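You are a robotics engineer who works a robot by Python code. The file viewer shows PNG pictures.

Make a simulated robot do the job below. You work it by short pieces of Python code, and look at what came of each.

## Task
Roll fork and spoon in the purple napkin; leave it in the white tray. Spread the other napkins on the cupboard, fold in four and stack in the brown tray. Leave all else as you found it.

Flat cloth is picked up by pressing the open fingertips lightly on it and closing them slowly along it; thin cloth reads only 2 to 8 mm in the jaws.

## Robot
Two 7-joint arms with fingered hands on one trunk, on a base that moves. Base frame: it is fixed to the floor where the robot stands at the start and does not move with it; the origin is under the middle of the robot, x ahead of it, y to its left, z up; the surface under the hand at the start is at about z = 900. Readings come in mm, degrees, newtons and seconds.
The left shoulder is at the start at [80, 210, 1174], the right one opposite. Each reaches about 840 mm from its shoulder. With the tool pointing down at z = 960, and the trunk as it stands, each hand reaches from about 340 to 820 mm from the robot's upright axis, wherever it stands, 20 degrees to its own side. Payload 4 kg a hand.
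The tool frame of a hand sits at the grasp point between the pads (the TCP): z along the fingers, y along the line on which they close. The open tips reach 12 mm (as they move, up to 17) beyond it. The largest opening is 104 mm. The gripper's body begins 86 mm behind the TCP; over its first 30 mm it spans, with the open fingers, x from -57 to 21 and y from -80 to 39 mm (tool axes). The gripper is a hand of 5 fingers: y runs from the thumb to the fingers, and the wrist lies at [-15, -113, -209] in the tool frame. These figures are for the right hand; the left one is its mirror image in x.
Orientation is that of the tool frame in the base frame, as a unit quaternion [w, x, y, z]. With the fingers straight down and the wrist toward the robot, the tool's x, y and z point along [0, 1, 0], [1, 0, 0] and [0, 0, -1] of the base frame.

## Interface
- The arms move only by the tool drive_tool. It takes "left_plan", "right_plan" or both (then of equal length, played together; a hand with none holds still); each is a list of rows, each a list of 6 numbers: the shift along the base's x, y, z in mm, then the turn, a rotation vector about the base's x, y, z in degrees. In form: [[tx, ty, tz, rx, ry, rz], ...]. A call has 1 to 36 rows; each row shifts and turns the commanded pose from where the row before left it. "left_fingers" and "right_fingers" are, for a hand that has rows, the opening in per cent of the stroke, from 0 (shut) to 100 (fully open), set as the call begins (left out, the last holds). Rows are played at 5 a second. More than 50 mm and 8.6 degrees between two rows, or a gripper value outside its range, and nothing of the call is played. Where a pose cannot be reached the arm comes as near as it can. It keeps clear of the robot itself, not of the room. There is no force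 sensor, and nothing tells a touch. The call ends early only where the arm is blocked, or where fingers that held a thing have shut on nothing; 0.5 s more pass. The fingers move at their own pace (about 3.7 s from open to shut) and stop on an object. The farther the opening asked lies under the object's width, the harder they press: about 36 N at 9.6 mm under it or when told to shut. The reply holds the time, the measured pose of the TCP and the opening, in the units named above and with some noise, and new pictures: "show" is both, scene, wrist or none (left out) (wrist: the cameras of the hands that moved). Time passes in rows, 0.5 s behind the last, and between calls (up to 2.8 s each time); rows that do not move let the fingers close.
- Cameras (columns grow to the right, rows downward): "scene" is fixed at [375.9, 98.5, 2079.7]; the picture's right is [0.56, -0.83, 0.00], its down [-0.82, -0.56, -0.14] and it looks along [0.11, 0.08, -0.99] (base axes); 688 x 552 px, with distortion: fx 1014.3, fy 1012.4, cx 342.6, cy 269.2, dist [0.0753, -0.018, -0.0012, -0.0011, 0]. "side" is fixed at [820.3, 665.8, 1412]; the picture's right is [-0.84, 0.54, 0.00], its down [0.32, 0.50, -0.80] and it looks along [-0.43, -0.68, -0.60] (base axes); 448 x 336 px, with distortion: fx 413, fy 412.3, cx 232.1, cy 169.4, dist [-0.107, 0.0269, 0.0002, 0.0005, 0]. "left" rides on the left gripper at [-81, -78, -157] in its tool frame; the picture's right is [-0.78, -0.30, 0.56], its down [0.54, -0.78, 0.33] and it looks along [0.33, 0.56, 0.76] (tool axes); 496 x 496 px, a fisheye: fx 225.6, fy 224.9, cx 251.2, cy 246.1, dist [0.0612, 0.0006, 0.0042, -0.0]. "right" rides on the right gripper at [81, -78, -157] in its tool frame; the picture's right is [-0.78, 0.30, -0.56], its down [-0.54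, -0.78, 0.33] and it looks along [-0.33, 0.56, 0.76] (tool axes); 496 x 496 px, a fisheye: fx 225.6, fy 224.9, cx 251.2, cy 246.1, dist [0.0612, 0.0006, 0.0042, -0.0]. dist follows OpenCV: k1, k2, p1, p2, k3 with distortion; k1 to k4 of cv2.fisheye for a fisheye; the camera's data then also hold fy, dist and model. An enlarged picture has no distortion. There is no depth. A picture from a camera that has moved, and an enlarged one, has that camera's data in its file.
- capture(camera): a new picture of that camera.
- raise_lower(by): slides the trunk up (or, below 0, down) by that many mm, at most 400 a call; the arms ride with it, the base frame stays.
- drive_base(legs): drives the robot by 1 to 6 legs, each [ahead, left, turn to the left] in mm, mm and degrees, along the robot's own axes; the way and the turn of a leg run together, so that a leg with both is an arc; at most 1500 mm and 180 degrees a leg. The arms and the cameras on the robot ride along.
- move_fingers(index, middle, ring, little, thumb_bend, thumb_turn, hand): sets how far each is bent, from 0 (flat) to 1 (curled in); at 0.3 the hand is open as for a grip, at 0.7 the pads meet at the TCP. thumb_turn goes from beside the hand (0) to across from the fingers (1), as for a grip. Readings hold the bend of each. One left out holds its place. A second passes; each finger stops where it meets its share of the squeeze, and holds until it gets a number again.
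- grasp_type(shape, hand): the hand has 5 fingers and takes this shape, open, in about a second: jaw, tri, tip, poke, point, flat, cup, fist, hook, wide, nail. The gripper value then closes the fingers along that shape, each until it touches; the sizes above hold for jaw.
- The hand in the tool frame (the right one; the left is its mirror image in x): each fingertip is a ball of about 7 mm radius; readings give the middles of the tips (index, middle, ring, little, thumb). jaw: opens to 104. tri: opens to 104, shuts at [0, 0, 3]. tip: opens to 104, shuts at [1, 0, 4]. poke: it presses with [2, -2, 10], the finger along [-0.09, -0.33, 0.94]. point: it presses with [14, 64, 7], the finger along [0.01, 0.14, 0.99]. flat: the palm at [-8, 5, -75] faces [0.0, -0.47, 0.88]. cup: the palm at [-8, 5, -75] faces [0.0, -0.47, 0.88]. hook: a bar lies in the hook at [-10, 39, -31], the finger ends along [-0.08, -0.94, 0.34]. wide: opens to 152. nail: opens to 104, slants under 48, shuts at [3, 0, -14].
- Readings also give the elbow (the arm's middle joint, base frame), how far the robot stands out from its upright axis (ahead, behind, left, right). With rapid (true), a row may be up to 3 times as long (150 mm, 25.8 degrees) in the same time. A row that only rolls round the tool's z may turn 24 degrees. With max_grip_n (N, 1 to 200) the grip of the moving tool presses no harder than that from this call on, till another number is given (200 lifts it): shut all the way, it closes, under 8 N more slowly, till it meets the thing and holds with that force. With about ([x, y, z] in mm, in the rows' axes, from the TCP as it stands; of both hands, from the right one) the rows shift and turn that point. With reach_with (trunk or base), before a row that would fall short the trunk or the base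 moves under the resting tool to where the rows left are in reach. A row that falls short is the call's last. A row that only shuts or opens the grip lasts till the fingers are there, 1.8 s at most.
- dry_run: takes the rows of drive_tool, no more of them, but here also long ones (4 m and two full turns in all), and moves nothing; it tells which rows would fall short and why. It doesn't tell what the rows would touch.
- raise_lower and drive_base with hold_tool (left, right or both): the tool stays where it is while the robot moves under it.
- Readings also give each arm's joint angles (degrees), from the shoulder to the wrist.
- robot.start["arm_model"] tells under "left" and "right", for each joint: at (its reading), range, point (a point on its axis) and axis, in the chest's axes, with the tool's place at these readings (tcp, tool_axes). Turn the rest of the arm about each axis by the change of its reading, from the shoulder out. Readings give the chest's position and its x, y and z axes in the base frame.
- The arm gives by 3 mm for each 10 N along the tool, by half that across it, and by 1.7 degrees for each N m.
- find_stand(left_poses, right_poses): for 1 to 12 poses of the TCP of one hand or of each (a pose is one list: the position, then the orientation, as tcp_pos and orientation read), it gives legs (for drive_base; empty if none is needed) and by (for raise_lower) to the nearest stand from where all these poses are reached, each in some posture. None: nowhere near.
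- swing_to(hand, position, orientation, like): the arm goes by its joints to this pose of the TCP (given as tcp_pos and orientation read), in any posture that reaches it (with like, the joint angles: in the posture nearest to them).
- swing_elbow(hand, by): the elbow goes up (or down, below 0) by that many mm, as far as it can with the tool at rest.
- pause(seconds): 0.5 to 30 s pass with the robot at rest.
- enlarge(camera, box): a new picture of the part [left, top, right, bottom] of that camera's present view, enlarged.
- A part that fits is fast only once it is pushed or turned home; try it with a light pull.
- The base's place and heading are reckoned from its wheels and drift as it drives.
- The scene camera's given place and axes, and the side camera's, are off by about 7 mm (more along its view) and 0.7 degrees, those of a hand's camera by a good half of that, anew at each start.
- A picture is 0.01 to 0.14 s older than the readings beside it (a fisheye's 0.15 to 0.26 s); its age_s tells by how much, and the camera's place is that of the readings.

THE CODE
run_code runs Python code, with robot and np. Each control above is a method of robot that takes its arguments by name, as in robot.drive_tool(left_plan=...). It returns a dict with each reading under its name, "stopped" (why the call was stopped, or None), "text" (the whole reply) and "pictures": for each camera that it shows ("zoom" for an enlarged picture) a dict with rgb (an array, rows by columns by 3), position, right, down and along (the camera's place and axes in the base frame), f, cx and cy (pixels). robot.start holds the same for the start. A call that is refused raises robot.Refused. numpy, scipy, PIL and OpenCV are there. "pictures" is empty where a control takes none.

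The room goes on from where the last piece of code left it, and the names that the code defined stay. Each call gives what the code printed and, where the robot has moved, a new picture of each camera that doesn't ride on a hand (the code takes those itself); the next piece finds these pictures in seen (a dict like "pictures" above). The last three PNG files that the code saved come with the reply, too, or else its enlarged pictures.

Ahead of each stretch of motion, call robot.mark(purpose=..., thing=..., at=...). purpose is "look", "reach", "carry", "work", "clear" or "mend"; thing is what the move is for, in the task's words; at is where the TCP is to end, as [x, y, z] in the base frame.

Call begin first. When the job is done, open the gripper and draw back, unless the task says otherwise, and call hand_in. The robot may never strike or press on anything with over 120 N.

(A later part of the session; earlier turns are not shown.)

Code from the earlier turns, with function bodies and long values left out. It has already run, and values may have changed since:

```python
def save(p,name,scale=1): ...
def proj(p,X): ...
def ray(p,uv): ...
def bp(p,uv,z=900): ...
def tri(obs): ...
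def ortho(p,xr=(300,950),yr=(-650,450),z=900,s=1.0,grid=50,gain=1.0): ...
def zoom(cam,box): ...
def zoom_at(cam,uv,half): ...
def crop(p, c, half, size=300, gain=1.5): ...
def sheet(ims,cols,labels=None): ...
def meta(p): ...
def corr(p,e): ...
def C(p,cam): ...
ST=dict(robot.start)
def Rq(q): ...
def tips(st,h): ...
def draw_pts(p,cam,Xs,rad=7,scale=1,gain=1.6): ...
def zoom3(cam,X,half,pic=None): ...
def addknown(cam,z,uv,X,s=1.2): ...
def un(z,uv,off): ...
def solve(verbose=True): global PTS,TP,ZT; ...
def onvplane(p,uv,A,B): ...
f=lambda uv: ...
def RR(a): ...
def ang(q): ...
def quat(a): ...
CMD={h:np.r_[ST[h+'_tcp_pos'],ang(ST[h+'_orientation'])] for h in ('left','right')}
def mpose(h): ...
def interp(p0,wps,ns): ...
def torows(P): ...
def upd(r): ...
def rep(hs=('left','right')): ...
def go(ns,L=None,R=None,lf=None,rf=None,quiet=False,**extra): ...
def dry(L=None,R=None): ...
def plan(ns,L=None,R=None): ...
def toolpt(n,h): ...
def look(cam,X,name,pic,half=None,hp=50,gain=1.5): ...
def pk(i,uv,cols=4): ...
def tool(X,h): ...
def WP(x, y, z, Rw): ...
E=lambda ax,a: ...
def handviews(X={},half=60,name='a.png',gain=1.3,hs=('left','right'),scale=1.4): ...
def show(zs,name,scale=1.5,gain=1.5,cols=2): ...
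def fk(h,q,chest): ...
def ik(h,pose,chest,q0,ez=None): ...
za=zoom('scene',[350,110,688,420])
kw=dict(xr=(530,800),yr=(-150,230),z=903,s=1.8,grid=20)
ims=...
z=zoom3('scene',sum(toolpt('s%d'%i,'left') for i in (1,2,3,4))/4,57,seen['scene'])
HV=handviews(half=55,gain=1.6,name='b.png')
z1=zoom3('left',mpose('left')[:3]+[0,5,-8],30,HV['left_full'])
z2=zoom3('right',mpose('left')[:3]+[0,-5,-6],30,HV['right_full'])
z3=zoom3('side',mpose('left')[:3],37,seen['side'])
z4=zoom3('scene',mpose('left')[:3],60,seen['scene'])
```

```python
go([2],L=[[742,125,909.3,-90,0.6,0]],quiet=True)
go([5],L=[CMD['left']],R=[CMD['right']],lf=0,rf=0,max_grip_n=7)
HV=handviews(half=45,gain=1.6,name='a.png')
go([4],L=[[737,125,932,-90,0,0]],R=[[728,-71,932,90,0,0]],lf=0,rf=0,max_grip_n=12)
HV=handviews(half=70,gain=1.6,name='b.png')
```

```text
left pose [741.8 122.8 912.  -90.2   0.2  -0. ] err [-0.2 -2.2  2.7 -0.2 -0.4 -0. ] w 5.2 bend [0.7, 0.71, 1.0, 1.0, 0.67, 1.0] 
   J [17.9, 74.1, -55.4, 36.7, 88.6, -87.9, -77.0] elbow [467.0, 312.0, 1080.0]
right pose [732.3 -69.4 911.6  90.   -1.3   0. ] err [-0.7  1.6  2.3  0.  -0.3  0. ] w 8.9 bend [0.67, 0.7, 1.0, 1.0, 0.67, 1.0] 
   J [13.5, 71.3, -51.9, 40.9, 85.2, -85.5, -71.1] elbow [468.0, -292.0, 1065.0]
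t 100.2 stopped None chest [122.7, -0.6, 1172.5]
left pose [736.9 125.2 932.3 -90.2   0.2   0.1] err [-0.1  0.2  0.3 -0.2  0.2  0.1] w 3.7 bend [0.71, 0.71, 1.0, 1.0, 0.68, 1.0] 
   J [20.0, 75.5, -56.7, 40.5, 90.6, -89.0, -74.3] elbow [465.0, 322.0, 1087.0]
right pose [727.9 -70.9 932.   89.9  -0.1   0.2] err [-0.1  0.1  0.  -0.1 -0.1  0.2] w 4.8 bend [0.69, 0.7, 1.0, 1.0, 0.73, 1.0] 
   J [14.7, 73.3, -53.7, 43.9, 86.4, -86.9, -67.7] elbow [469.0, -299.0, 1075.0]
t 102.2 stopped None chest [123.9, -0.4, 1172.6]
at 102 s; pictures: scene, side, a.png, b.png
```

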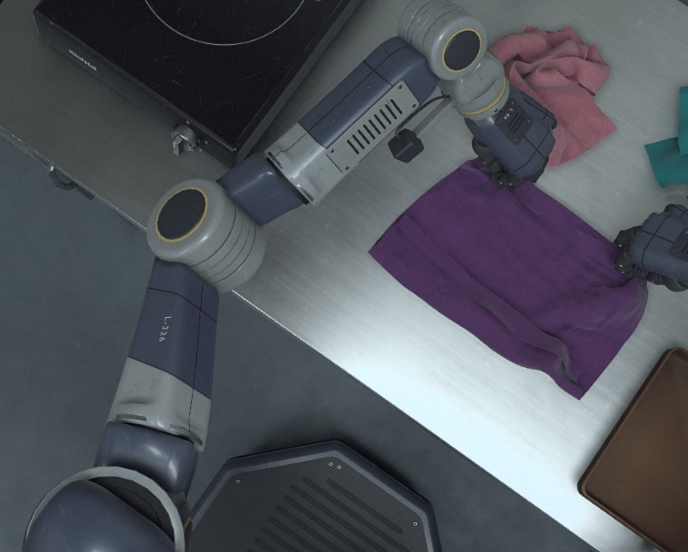

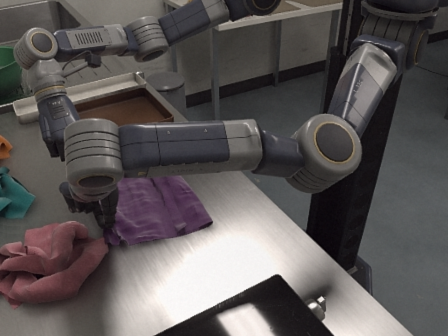

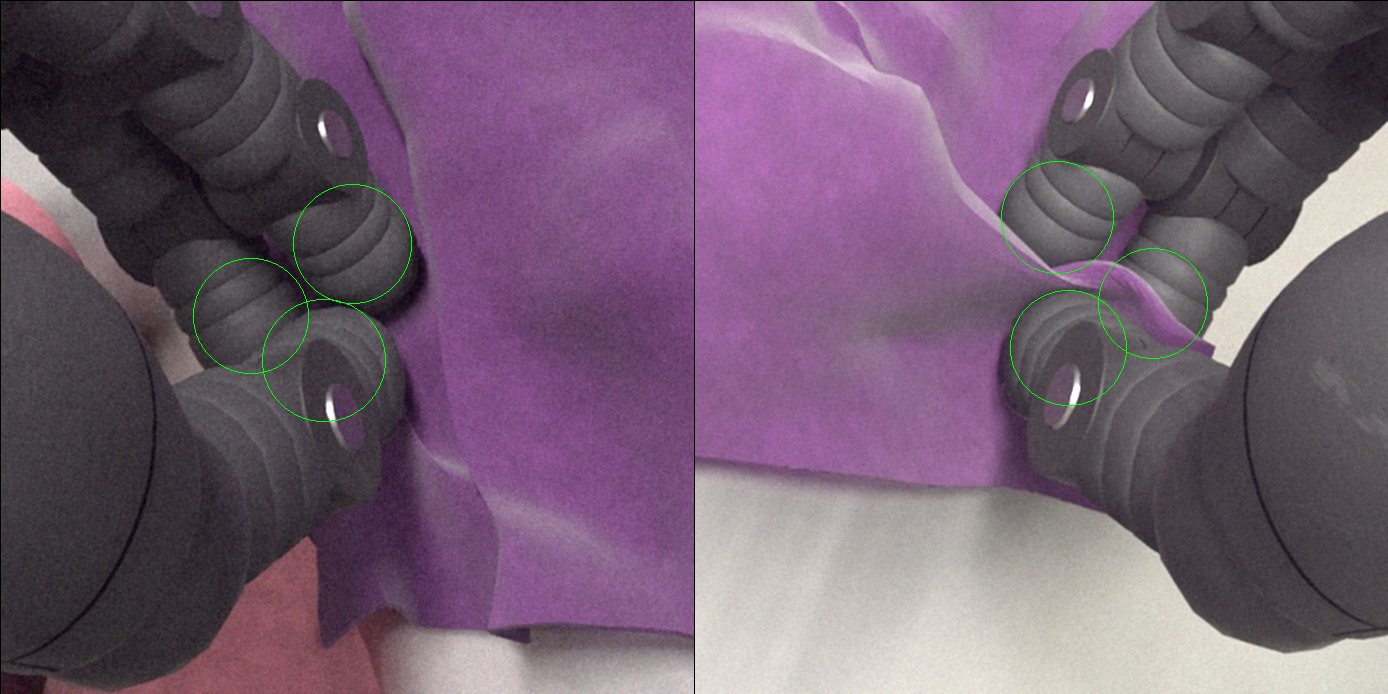

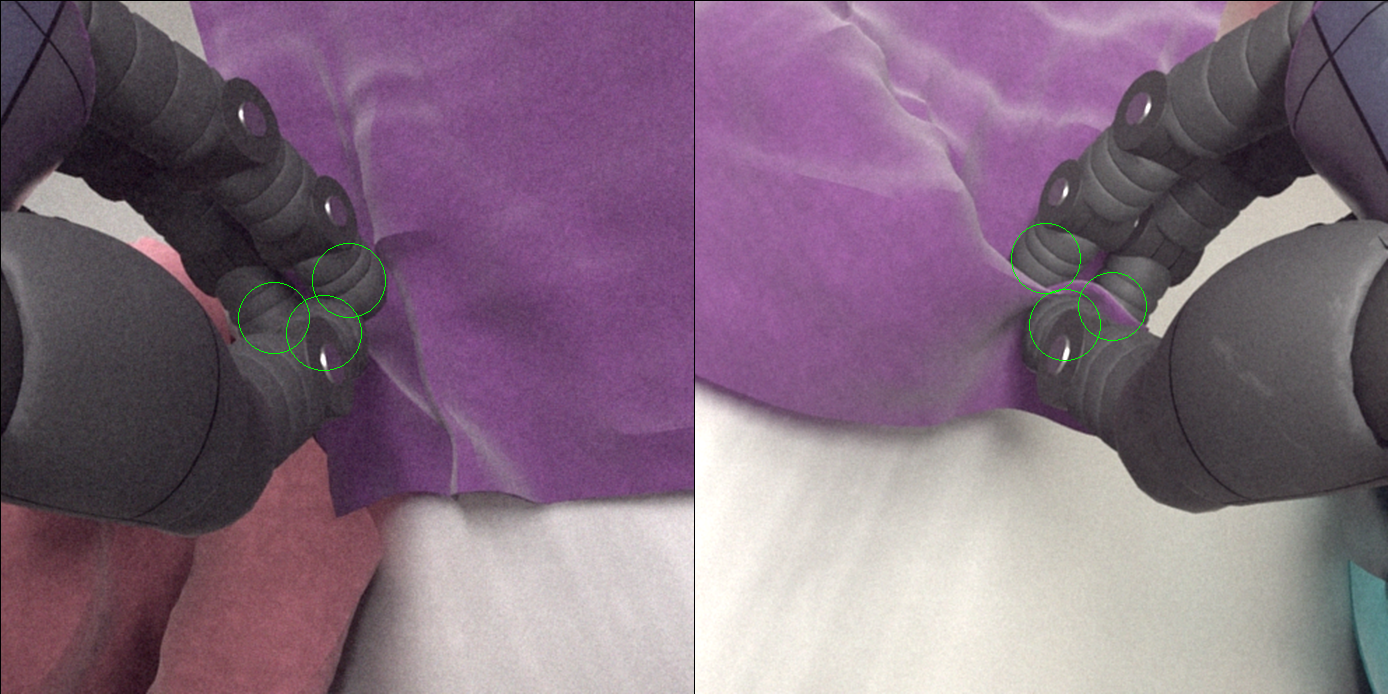

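```python
Lw=[[695,130,985,-90,0,6],[615,137,1008,-90,0,14],[535,142,975,-90,0,22]]; Rw=[[688,-65,985,90,0,-6],[612,-58,1008,90,0,-14],[540,-53,980,90,0,-22]]
dry(L=Lw+[[485,143,922,-90,0,25]],R=Rw+[[500,-52,922,90,0,-25]])
go([5,4,5],L=Lw,R=Rw)
HV=handviews(half=130,gain=1.4,name='b.png',X={'left':[570,110,930],'right':[570,-20,930]})
zb=zoom('side',[100,100,260,240]); za=zoom('scene',[320,180,640,460]); show([zb,za],'a.png',1,gain=1.7)
```

```text
every row is in reach
left fingertips at the last pose, as now bent (base frame): [[478.0, 141.0, 916.0], [494.0, 139.0, 924.0], [480.0, 149.0, 992.0], [488.0, 150.0, 1001.0], [484.0, 148.0, 922.0]]
right fingertips at the last pose, as now bent (base frame): [[493.0, -43.0, 914.0], [509.0, -45.0, 923.0], [495.0, -56.0, 992.0], [503.0, -57.0, 1002.0], [499.0, -55.0, 920.0]]
left pose [534.4 142.3 975.4 -90.   -0.1  22.1] err [-0.6  0.3  0.4 -0.  -0.1  0.1] w 3.7 bend [0.71, 0.71, 1.0, 1.0, 0.68, 1.0] 
   J [59.6, 52.6, -62.1, 118.8, 78.6, -88.2, -52.1] elbow [303.0, 419.0, 983.0]
right pose [539.3 -53.3 980.2  90.   -0.1 -21.8] err [-0.7 -0.3  0.2  0.  -0.1  0.2] w 4.4 bend [0.7, 0.7, 1.0, 1.0, 0.73, 1.0] 
   J [40.3, 55.4, -62.7, 117.4, 68.1, -84.4, -36.5] elbow [372.0, -381.0, 995.0]
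t 105.4 stopped None chest [122.2, -0.3, 1172.7]
at 105 s; pictures: scene, side, b.png, a.png
```

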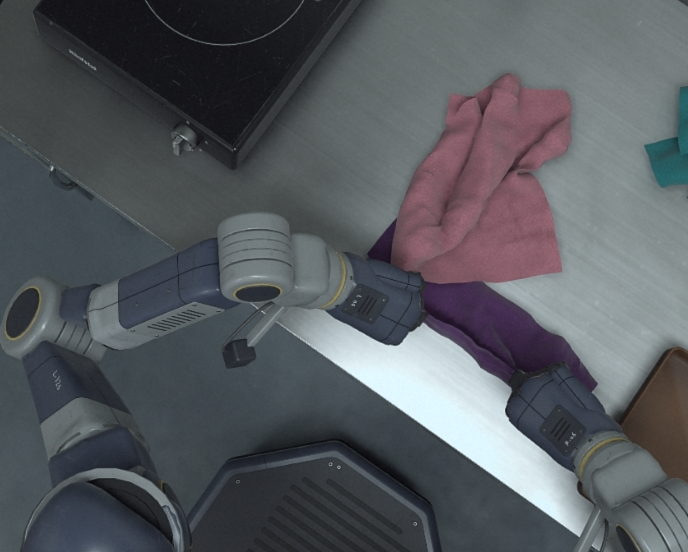

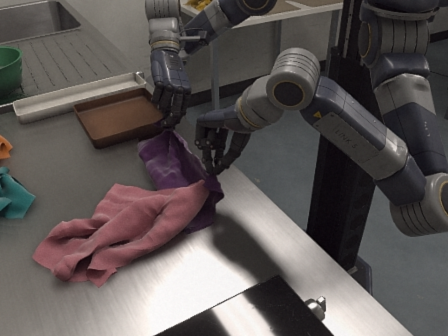

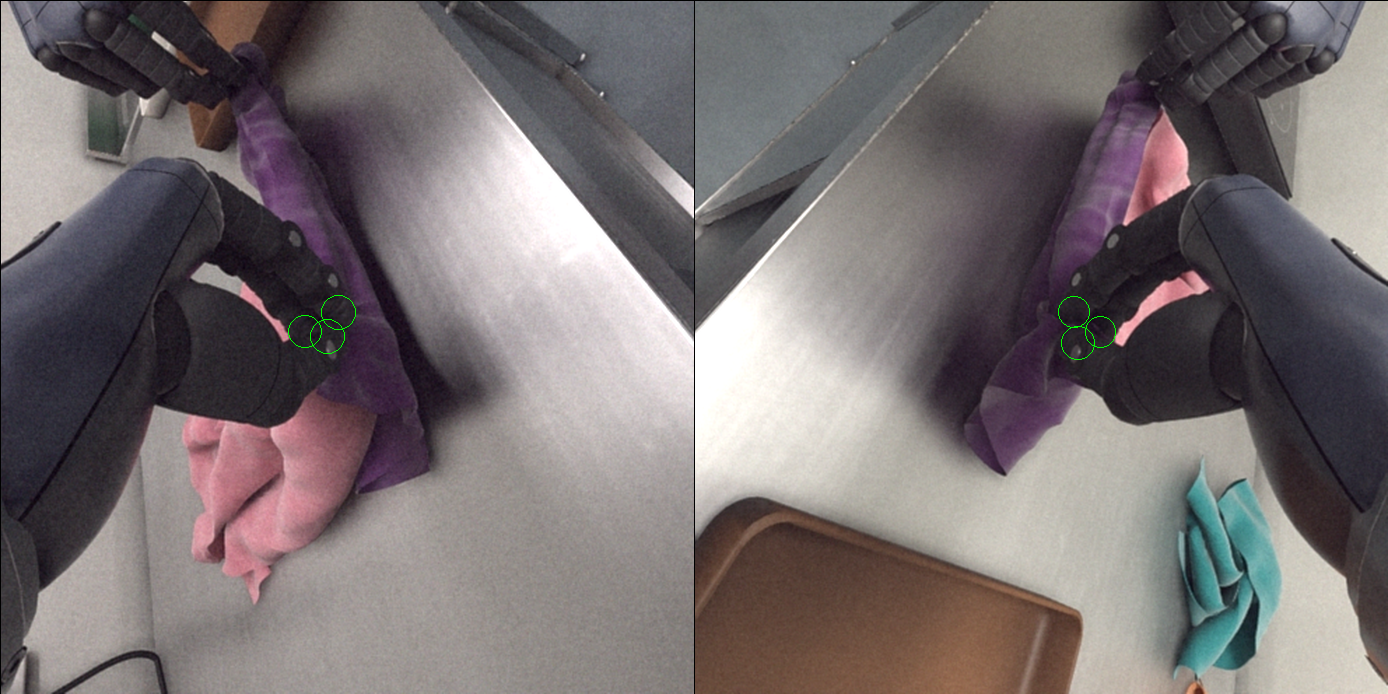

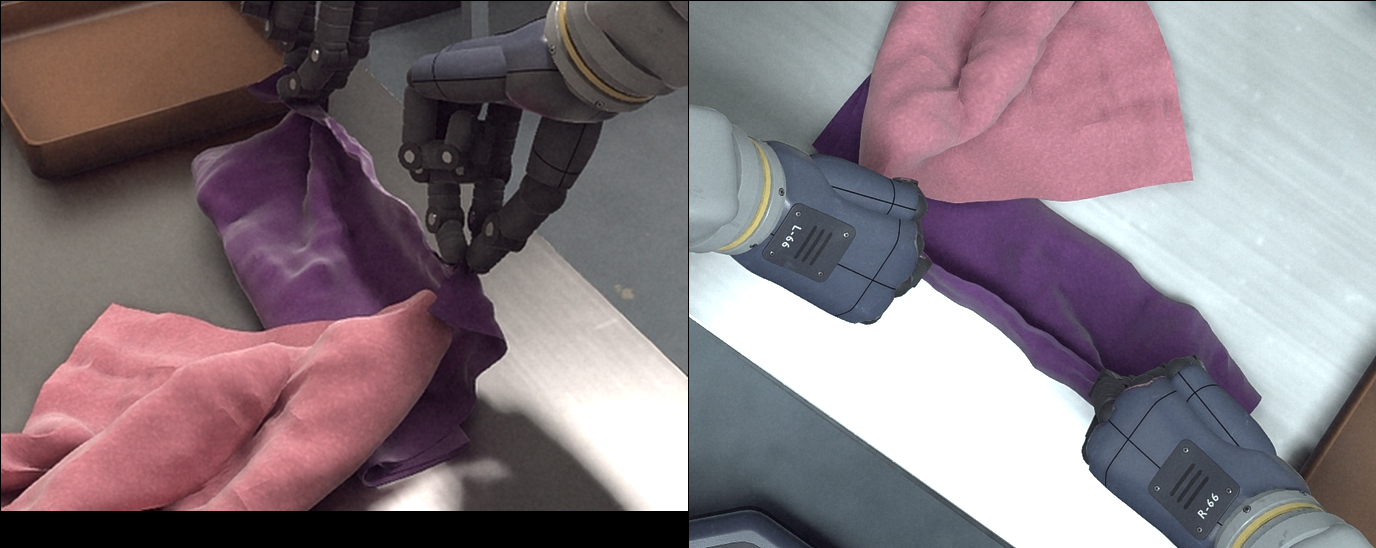

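```python
X=mpose('left')[:3]+[15,5,-15]
z1=zoom3('side',X,37,seen['side']); z2=zoom3('right',X,35,HV['right_full']); z3=zoom3('left',X+[10,20,-5],50,HV['left_full']); z4=zoom3('scene',X+[30,0,0],70,seen['scene'])
show([z1,z2,z3,z4],'a.png',scale=1.05,gain=1.9)
show([z1],'b.png',scale=2.5,gain=2.2)
```

```text
at 105 s; pictures: a.png, b.png
```

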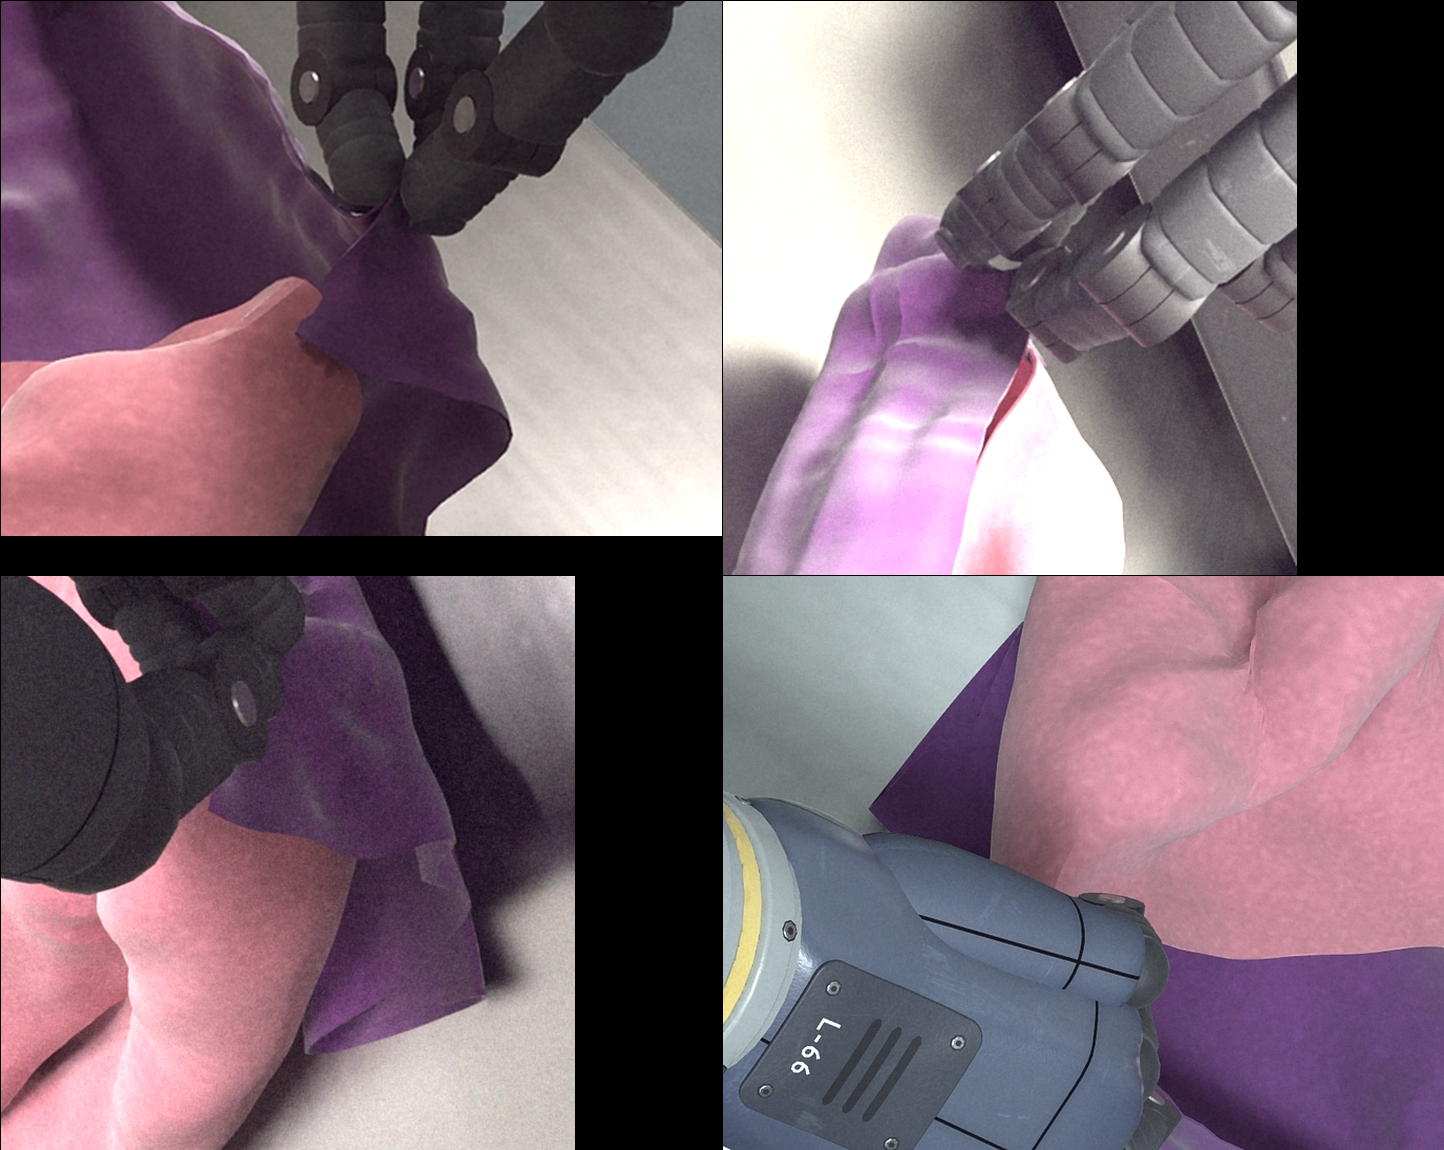

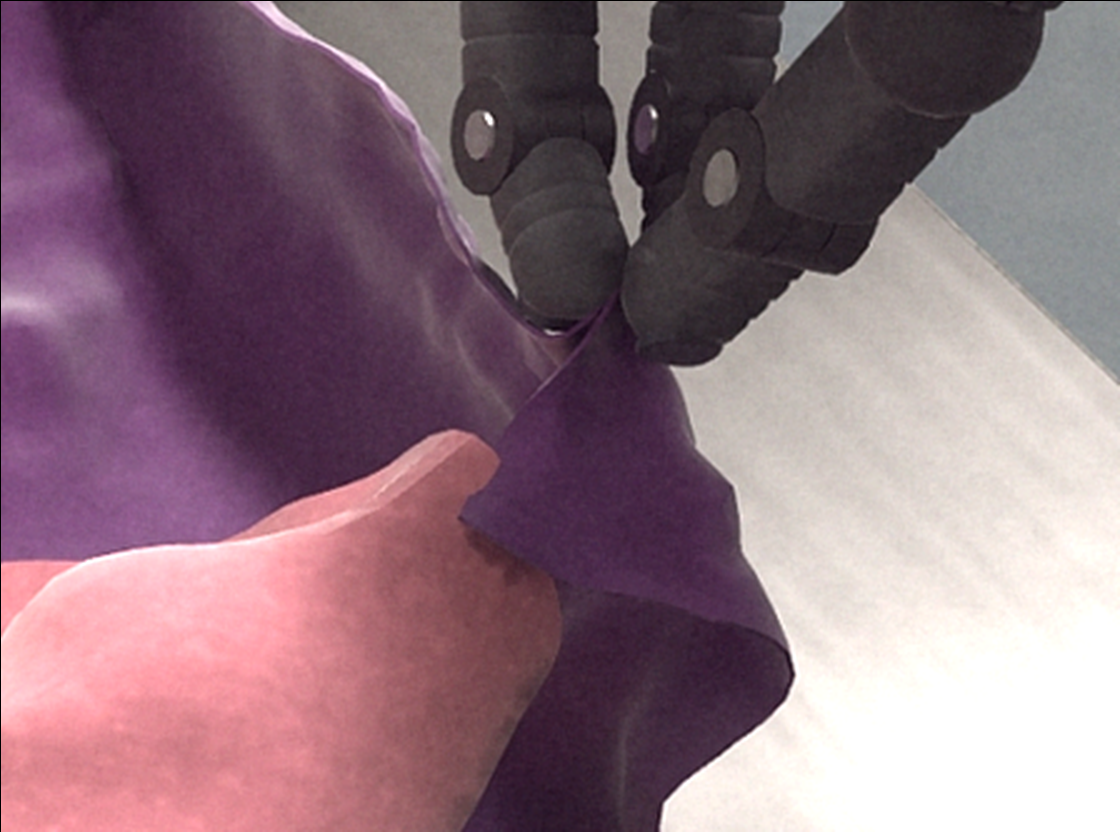

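```python
go([6],L=[[508,142,952,-90,0,24]],R=[[503,-52,922,90,0,-25]])
robot.mark(purpose='mend',thing='pink napkin caught on the purple one',at=[640,130,925])
go([3],R=[CMD['right']],rf=30,quiet=True)
go([4,7],R=[[497,-56,955,90,0,-20],[590,20,1010,80,0,0]])
HV=handviews(half=110,gain=1.4,name='b.png',X={'left':[560,130,930],'right':[600,130,930]})
zb=zoom('side',[90,120,270,255]); za=zoom('scene',[300,80,640,460]); show([zb],'a.png',2.5,gain=1.7)
ortho(C(za,'scene'),xr=(450,850),yr=(-130,260),z=925,s=2.5,grid=20,gain=1.5).save('c.png')
```

```text
left pose [507.3 142.4 952.4 -90.1   0.   23.9] err [-0.7  0.4  0.4 -0.1  0.  -0.1] w 3.7 bend [0.71, 0.71, 1.0, 1.0, 0.68, 1.0] 
   J [67.3, 44.9, -68.2, 125.3, 73.5, -88.2, -55.5] elbow [263.0, 407.0, 955.0]
right pose [502.8 -52.2 922.3  90.    0.1 -24.7] err [-0.2 -0.2  0.3 -0.   0.1  0.3] w 4.4 bend [0.7, 0.7, 1.0, 1.0, 0.73, 1.0] 
   J [51.9, 40.9, -78.0, 125.7, 53.7, -80.1, -41.9] elbow [303.0, -375.0, 943.0]
t 107.1 stopped None chest [121.8, -0.4, 1172.6]
right pose [ 589.8   19.4 1009.6   80.2   -0.1    0.1] err [-0.2 -0.6 -0.4  0.2 -0.1  0.1] w 32.2 bend [0.58, 0.58, 0.95, 0.96, 0.57, 1.0] 
   J [17.9, 68.8, -54.3, 88.2, 78.0, -87.7, -20.8] elbow [456.0, -311.0, 1053.0]
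t 111.7 stopped None chest [122.4, -0.0, 1171.9]
at 112 s; pictures: scene, side, b.png, a.png, c.png
```

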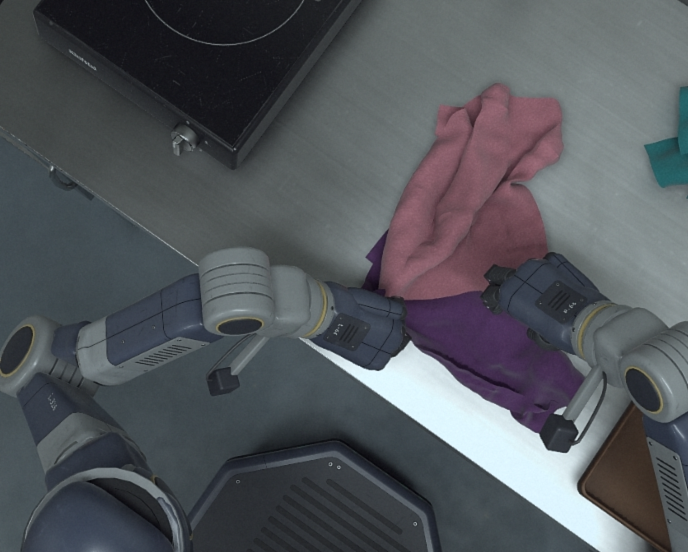

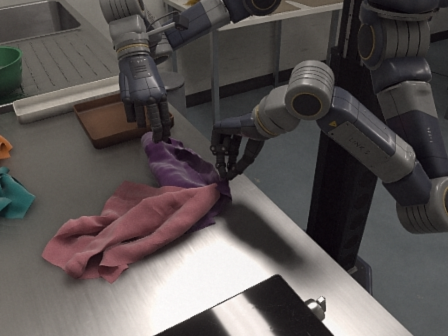

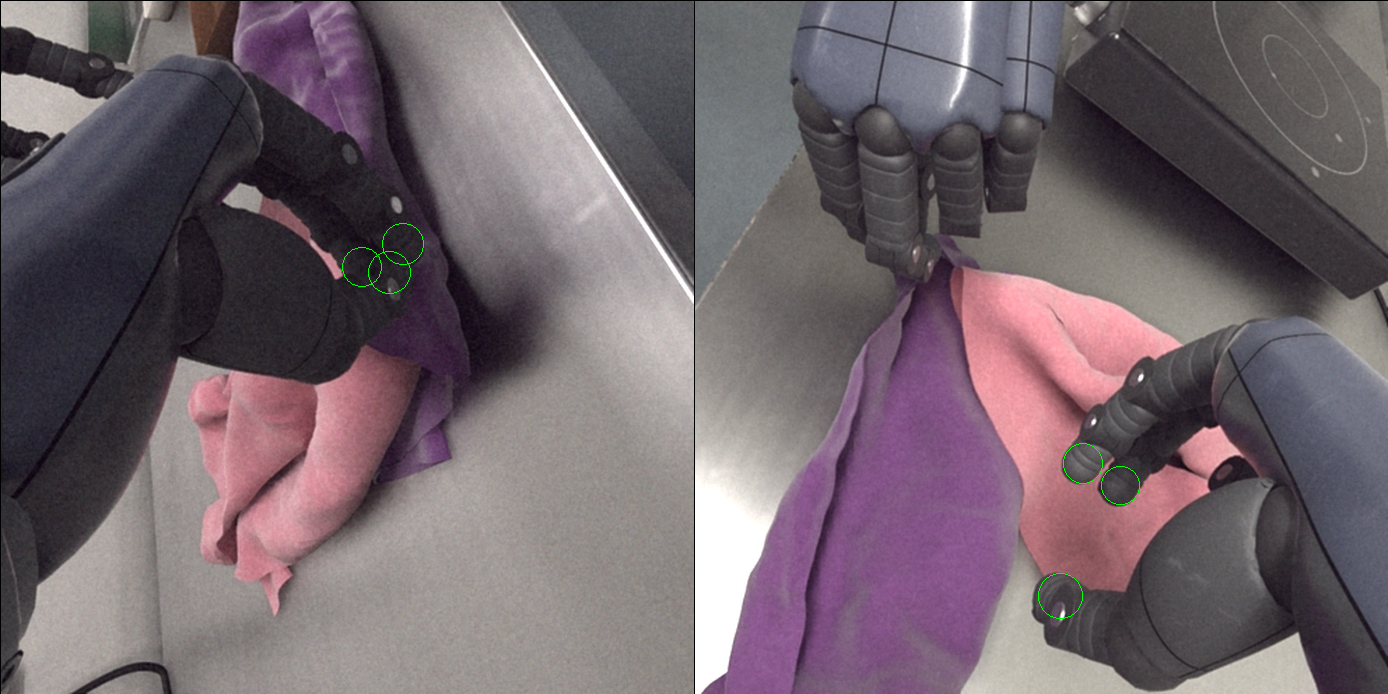

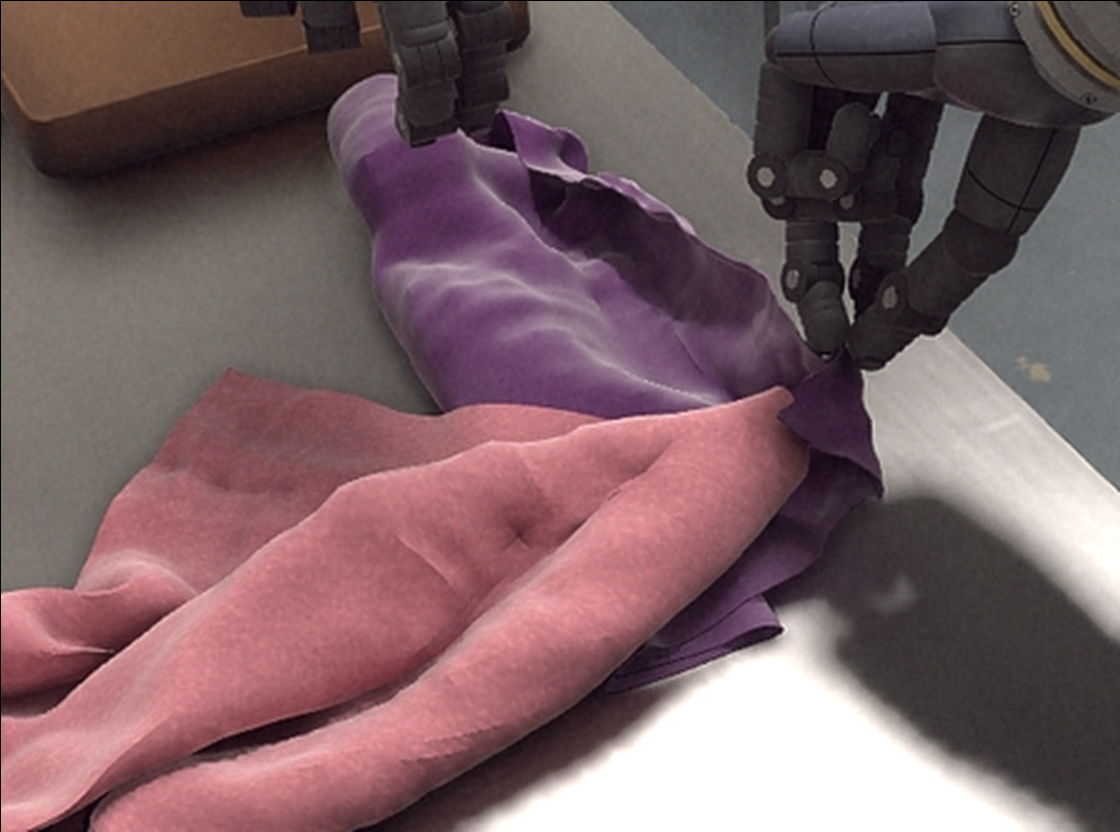

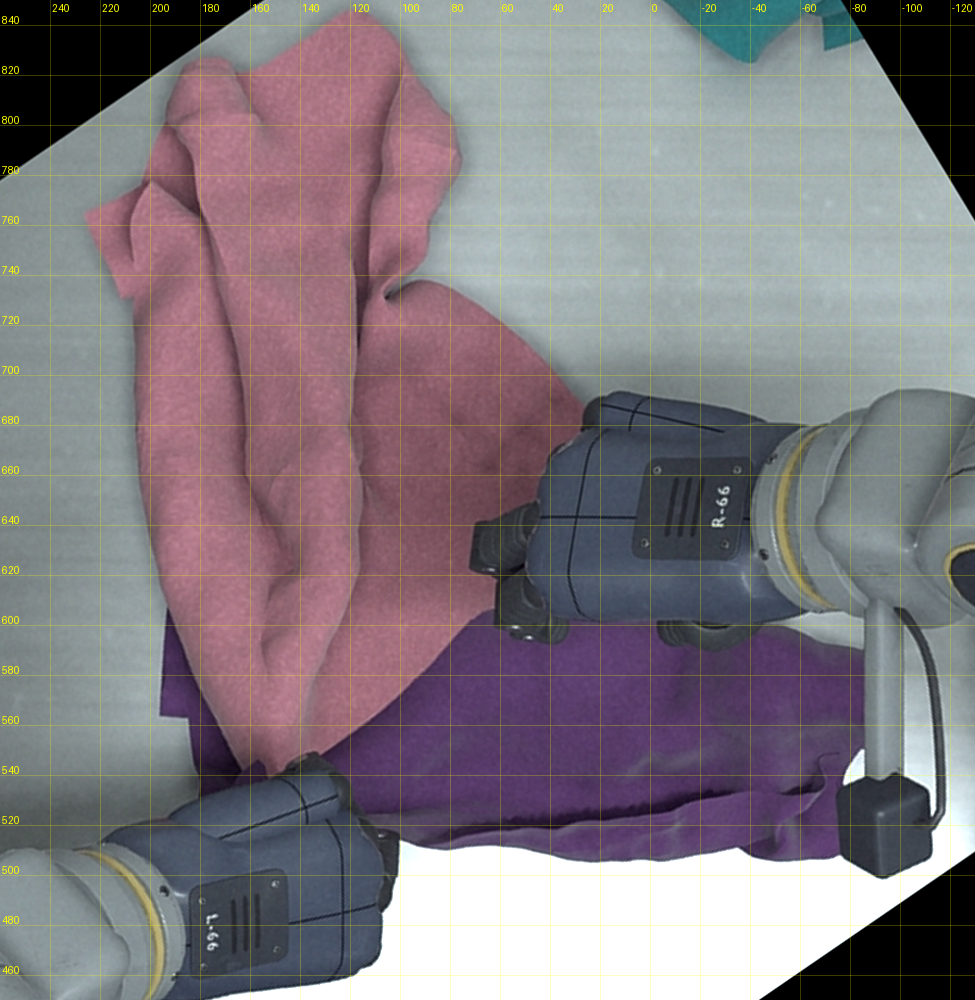

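```python
dry(R=[[672,138,960,75,0,0],[672,138,916,75,0,0],[780,140,940,45,0,0]])
go([7,4],R=[[660,125,970,76,0,0],[672,138,916,75,0,0]],rf=52,quiet=True)
go([6],R=[CMD['right']],rf=0,max_grip_n=12)
go([3,6],R=[[676,140,930,75,0,0],[705,143,942,68,0,0]]); rep(['left'])
HV=handviews(half=70,gain=1.4,name='b.png',X={'left':[530,150,940],'right':[560,150,935]})
zb=zoom('side',[140,130,270,230]); show([zb],'a.png',2.5,gain=1.7)
```

```text
every row is in reach
right fingertips at the last pose, as now bent (base frame): [[790.0, 161.0, 936.0], [803.0, 149.0, 936.0], [793.0, 117.0, 995.0], [800.0, 108.0, 1002.0], [763.0, 123.0, 937.0]]
right pose [671.8 137.5 915.4  74.9   0.1  -0.2] err [-0.2 -0.5 -0.6 -0.1  0.1 -0.2] w 0.0 bend [0.71, 0.71, 1.0, 1.0, 0.68, 1.0] 
   J [-4.3, 68.6, -57.4, 55.3, 69.3, -68.3, -27.3] elbow [475.0, -208.0, 1053.0]
t 118.4 stopped None chest [122.5, 0.5, 1172.8]
right pose [705.5 142.9 940.9  68.2   0.1  -0.1] err [ 0.5 -0.1 -1.1  0.2  0.1 -0.1] w 0.0 bend [0.71, 0.71, 1.0, 1.0, 0.68, 1.0] 
   J [-7.8, 73.6, -55.4, 47.3, 68.0, -67.7, -23.7] elbow [483.0, -189.0, 1077.0]
t 120.8 stopped stopped in row 9 (left hand): the held thing left the tool; the commanded pose is now the measured one chest [122.7, 0.5, 1172.8]
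clock: 120.8
left_tcp_pos: [507.3, 143.1, 952.3]
left_orientation: [0.001, 0.979, -0.001, 0.206]
left_gripper_width: 0.0
left_shape: tri
left_bend: [0.7, 0.71, 0.95, 0.96, 0.7, 1.0]
left_fingertips: [[-8.9, 2.7, 4.0], [8.8, 3.6, 4.1], [25.4, -7.2, -55.9], [36.3, -8.3, -62.0], [-0.1, -5.5, 2.9]]
left_joint angles: [67.4, 44.8, -68.3, 125.5, 73.5, -88.3, -55.4]
left_elbow: [262.0, 407.0, 955.0]
right_tcp_pos: [705.5, 142.9, 940.9]
right_orientation: [0.001, 0.189, 0.982, -0.001]
right_gripper_width: 0.0
right_shape: tri
right_bend: [0.71, 0.71, 1.0, 1.0, 0.68, 1.0]
right_fingertips: [[9.2, 0.4, 3.7], [-8.7, 1.5, 4.4], [-24.8, -4.3, -64.8], [-37.0, -6.3, -69.5], [-1.5, -11.8, 3.0]]
right_joint angles: [-7.8, 73.6, -55.4, 47.3, 68.0, -67.7, -23.7]
right_elbow: [483.0, -189.0, 1077.0]
right joints allow a turn about the tool's z of: [110.0, -30.0]
trunk travel left (down, up): [-548.0, 292.0]
robot x, y, heading: [118.5, 2.5, -0.3]
stands out: [650.0, 270.0, 480.0, 280.0]
chest position: [122.7, 0.5, 1172.8]
chest axes: [[1.0, -0.0022, -0.0027], [0.0022, 1.0, -0.001], [0.0027, 0.001, 1.0]]
stopped in row 9 (left hand): the held thing left the tool; the commanded pose is now the measured one
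Traceback (most recent call last):
  File "code49", line 5, in <module>
    go([3,6],R=[[676,140,930,75,0,0],[705,143,942,68,0,0]]); rep(['left'])
    ~~^^^^^^^^^^^^^^^^^^^^^^^^^^^^^^^^^^^^^^^^^^^^^^^^^^^^^
  File "code10", line 43, in go
    raise RuntimeError('stopped')
RuntimeError: stopped
at 121 s; pictures: scene, side
```

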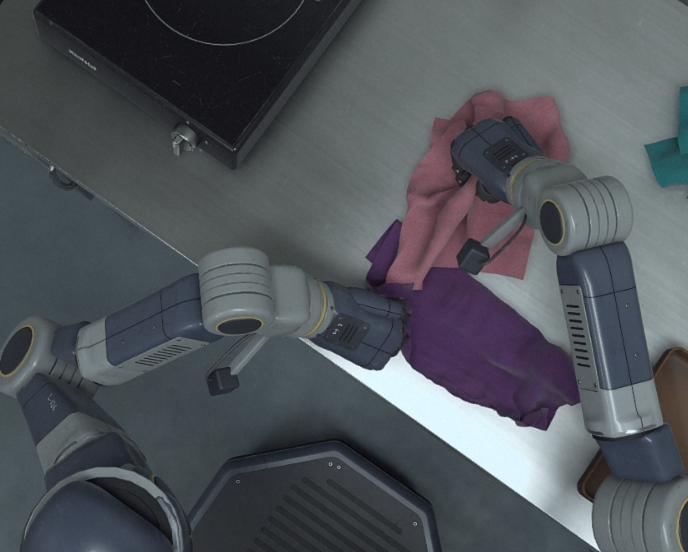

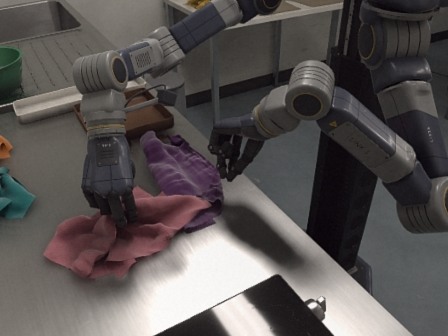

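```python
CMD['left']=mpose('left')
HV=handviews(half=80,gain=1.4,name='b.png',X={'left':[545,160,915],'right':[560,150,915]})
zb=zoom('side',[155,165,245,232]); show([zb],'a.png',2.5,gain=1.9)
za=zoom('scene',[340,200,480,320]); show([za],'c.png',1.5,gain=1.9)
```

```text
at 121 s; pictures: b.png, a.png, c.png
```

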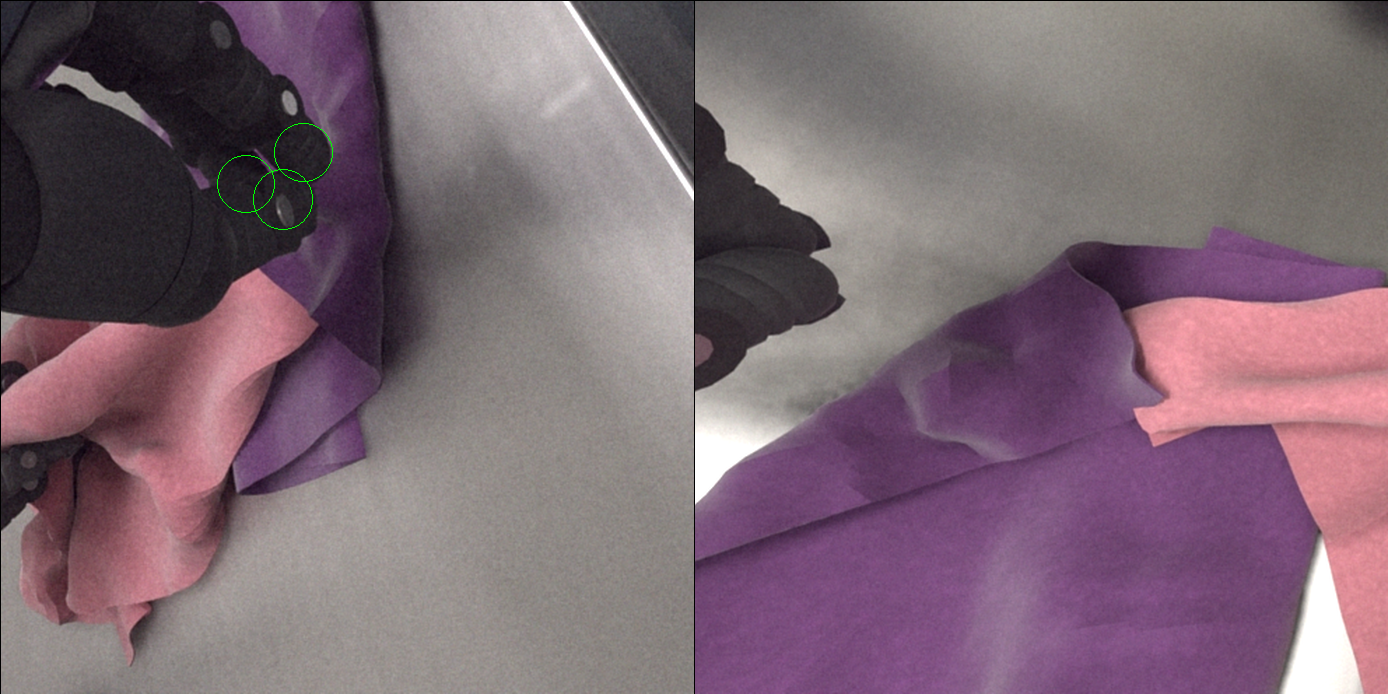

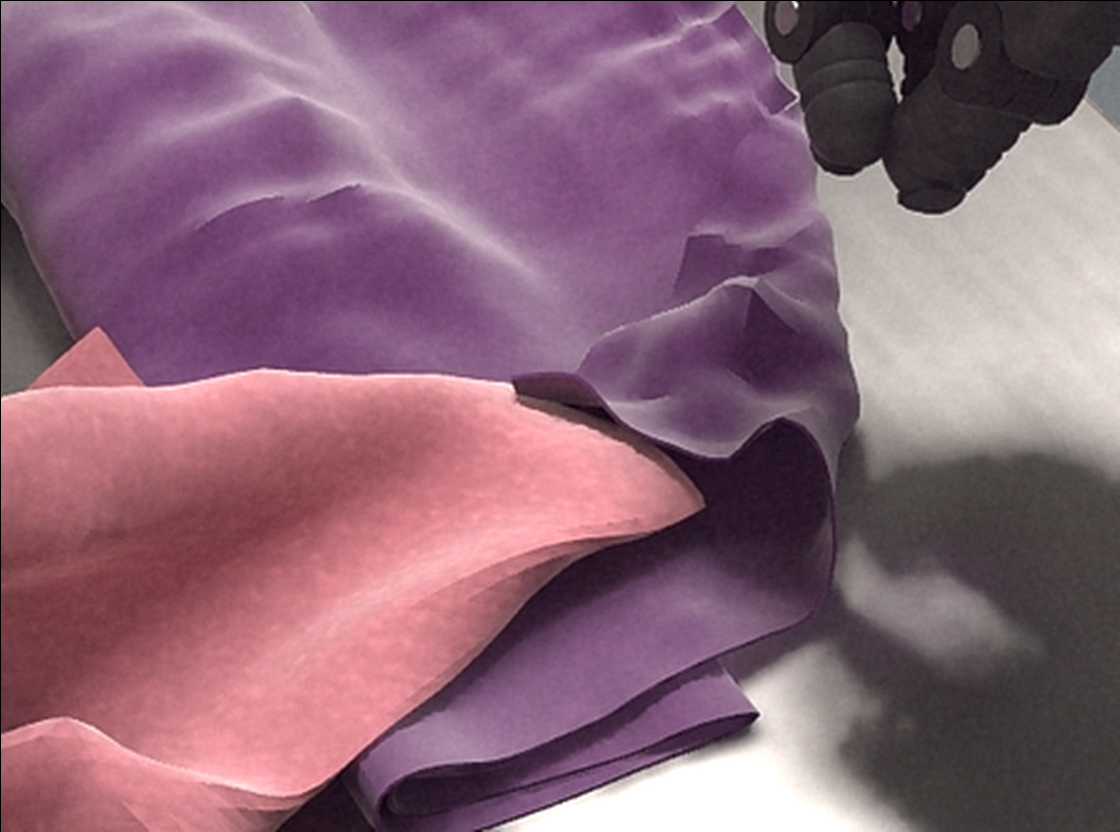

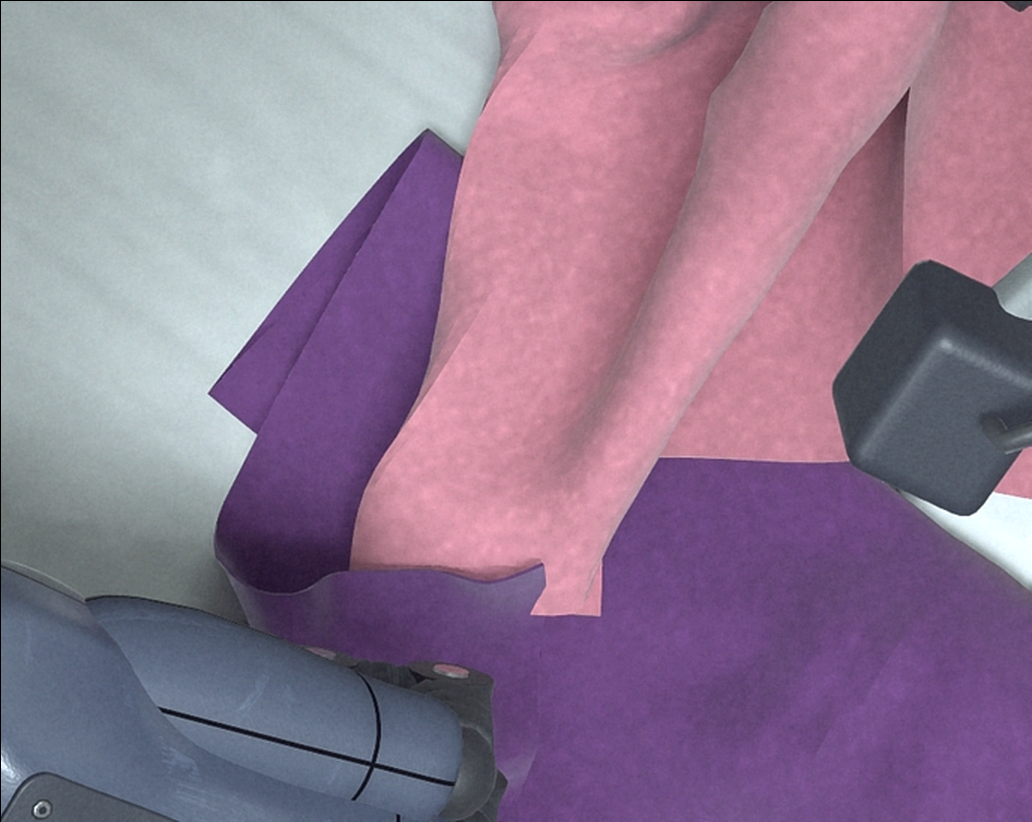

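```python
a,b,c=C(za,'scene'),C(zb,'side'),C(HV['right'],'right')
print('corner',tri([(a,np.array((543,563))/1.5),(b,np.array((513,385))/2.5),(c,np.array((1165-694,400))/1.4)]))
print('pink L',tri([(b,np.array((705,505))/2.5),(C(HV['left'],'left'),np.array((318,323))/1.4)]))
print('loop',tri([(a,np.array((217,545))/1.5),(c,np.array((1075-694,245))/1.4)]))
kw=dict(xr=(470,650),yr=(40,220),z=910,s=3.6,grid=10)
sheet([ortho(C(HV['right_full'],'right'),gain=1.5,**kw),ortho(C(HV['left_full'],'left'),gain=1.7,**kw)],2).save('a.png')
```

```text
corner (array([571.4, 132.6, 919.3]), [1.6, 0.4, 1.5])
pink L (array([556.4, 163.7, 912.2]), [0.7, 0.7])
loop (array([541.5, 177.4, 916. ]), [4.5, 4.5])
at 121 s; pictures: a.png
```

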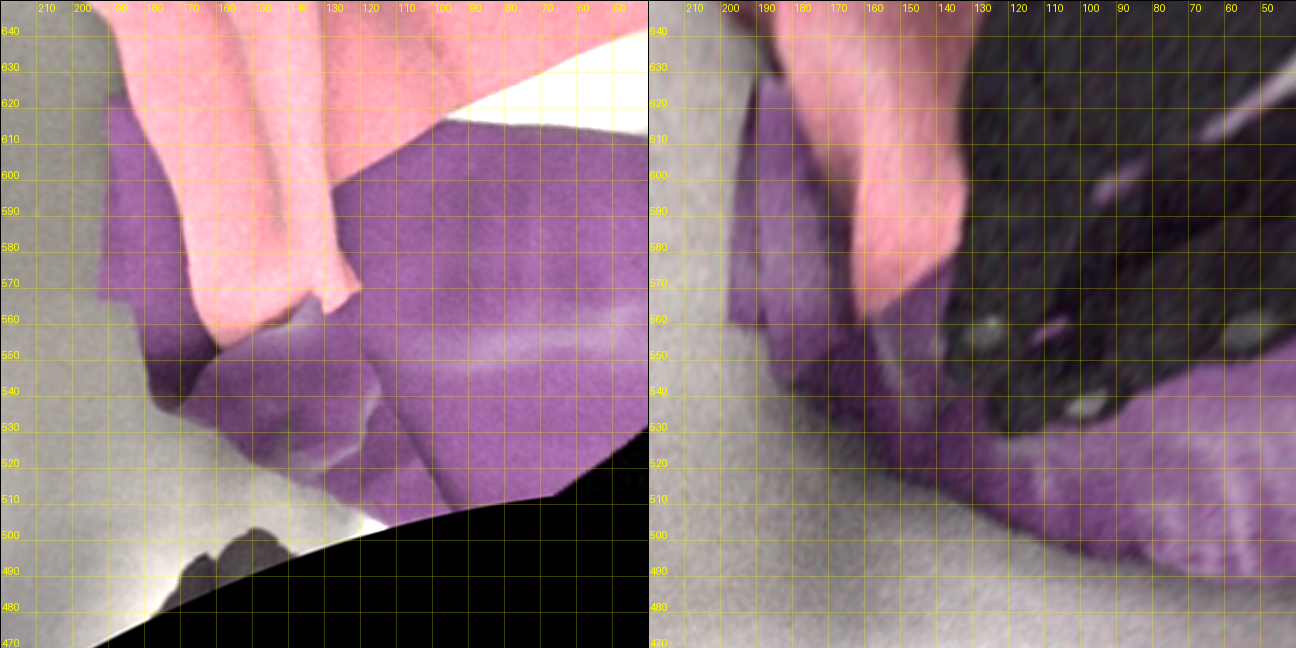

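```python
go([4,4],L=[[536,139,932,-90,0,10],[541,138,911,-90,0,5]])
go([8],R=[[730,145,946,62,0,0]]); rep(['left'])
HV=handviews(half=80,gain=1.4,name='b.png',X={'left':[555,150,915],'right':[570,140,915]})
zb=zoom('side',[145,165,235,232]); show([zb],'a.png',2.5,gain=1.9)
```

```text
left pose [540.4 137.5 912.8 -89.8  -0.1   5.3] err [-0.6 -0.5  1.8  0.2 -0.1  0.3] w 0.0 bend [0.71, 0.71, 1.0, 1.0, 0.7, 1.0] 
   J [53.8, 50.5, -66.0, 103.7, 80.4, -91.1, -52.5] elbow [319.0, 402.0, 976.0]
t 123.3 stopped None chest [122.3, 0.5, 1172.9]
right pose [730.1 145.  945.6  62.1  -0.1  -0.1] err [ 0.1  0.  -0.4  0.1 -0.1 -0.1] w 0.0 bend [0.71, 0.71, 1.0, 1.0, 0.68, 1.0] 
   J [-10.1, 75.8, -54.9, 41.6, 65.9, -65.4, -20.2] elbow [486.0, -177.0, 1088.0]
t 125.4 stopped None chest [122.6, 0.5, 1172.8]
left pose [540.9 137.5 912.8 -89.8  -0.1   5.4] err [-0.1 -0.5  1.8  0.2 -0.1  0.4] w 0.0 bend [0.71, 0.71, 1.0, 1.0, 0.7, 1.0] 
   J [53.8, 50.6, -66.0, 103.7, 80.4, -91.0, -52.5] elbow [320.0, 402.0, 976.0]
t 125.4 stopped None chest [122.6, 0.5, 1172.8]
at 125 s; pictures: scene, side, b.png, a.png
```

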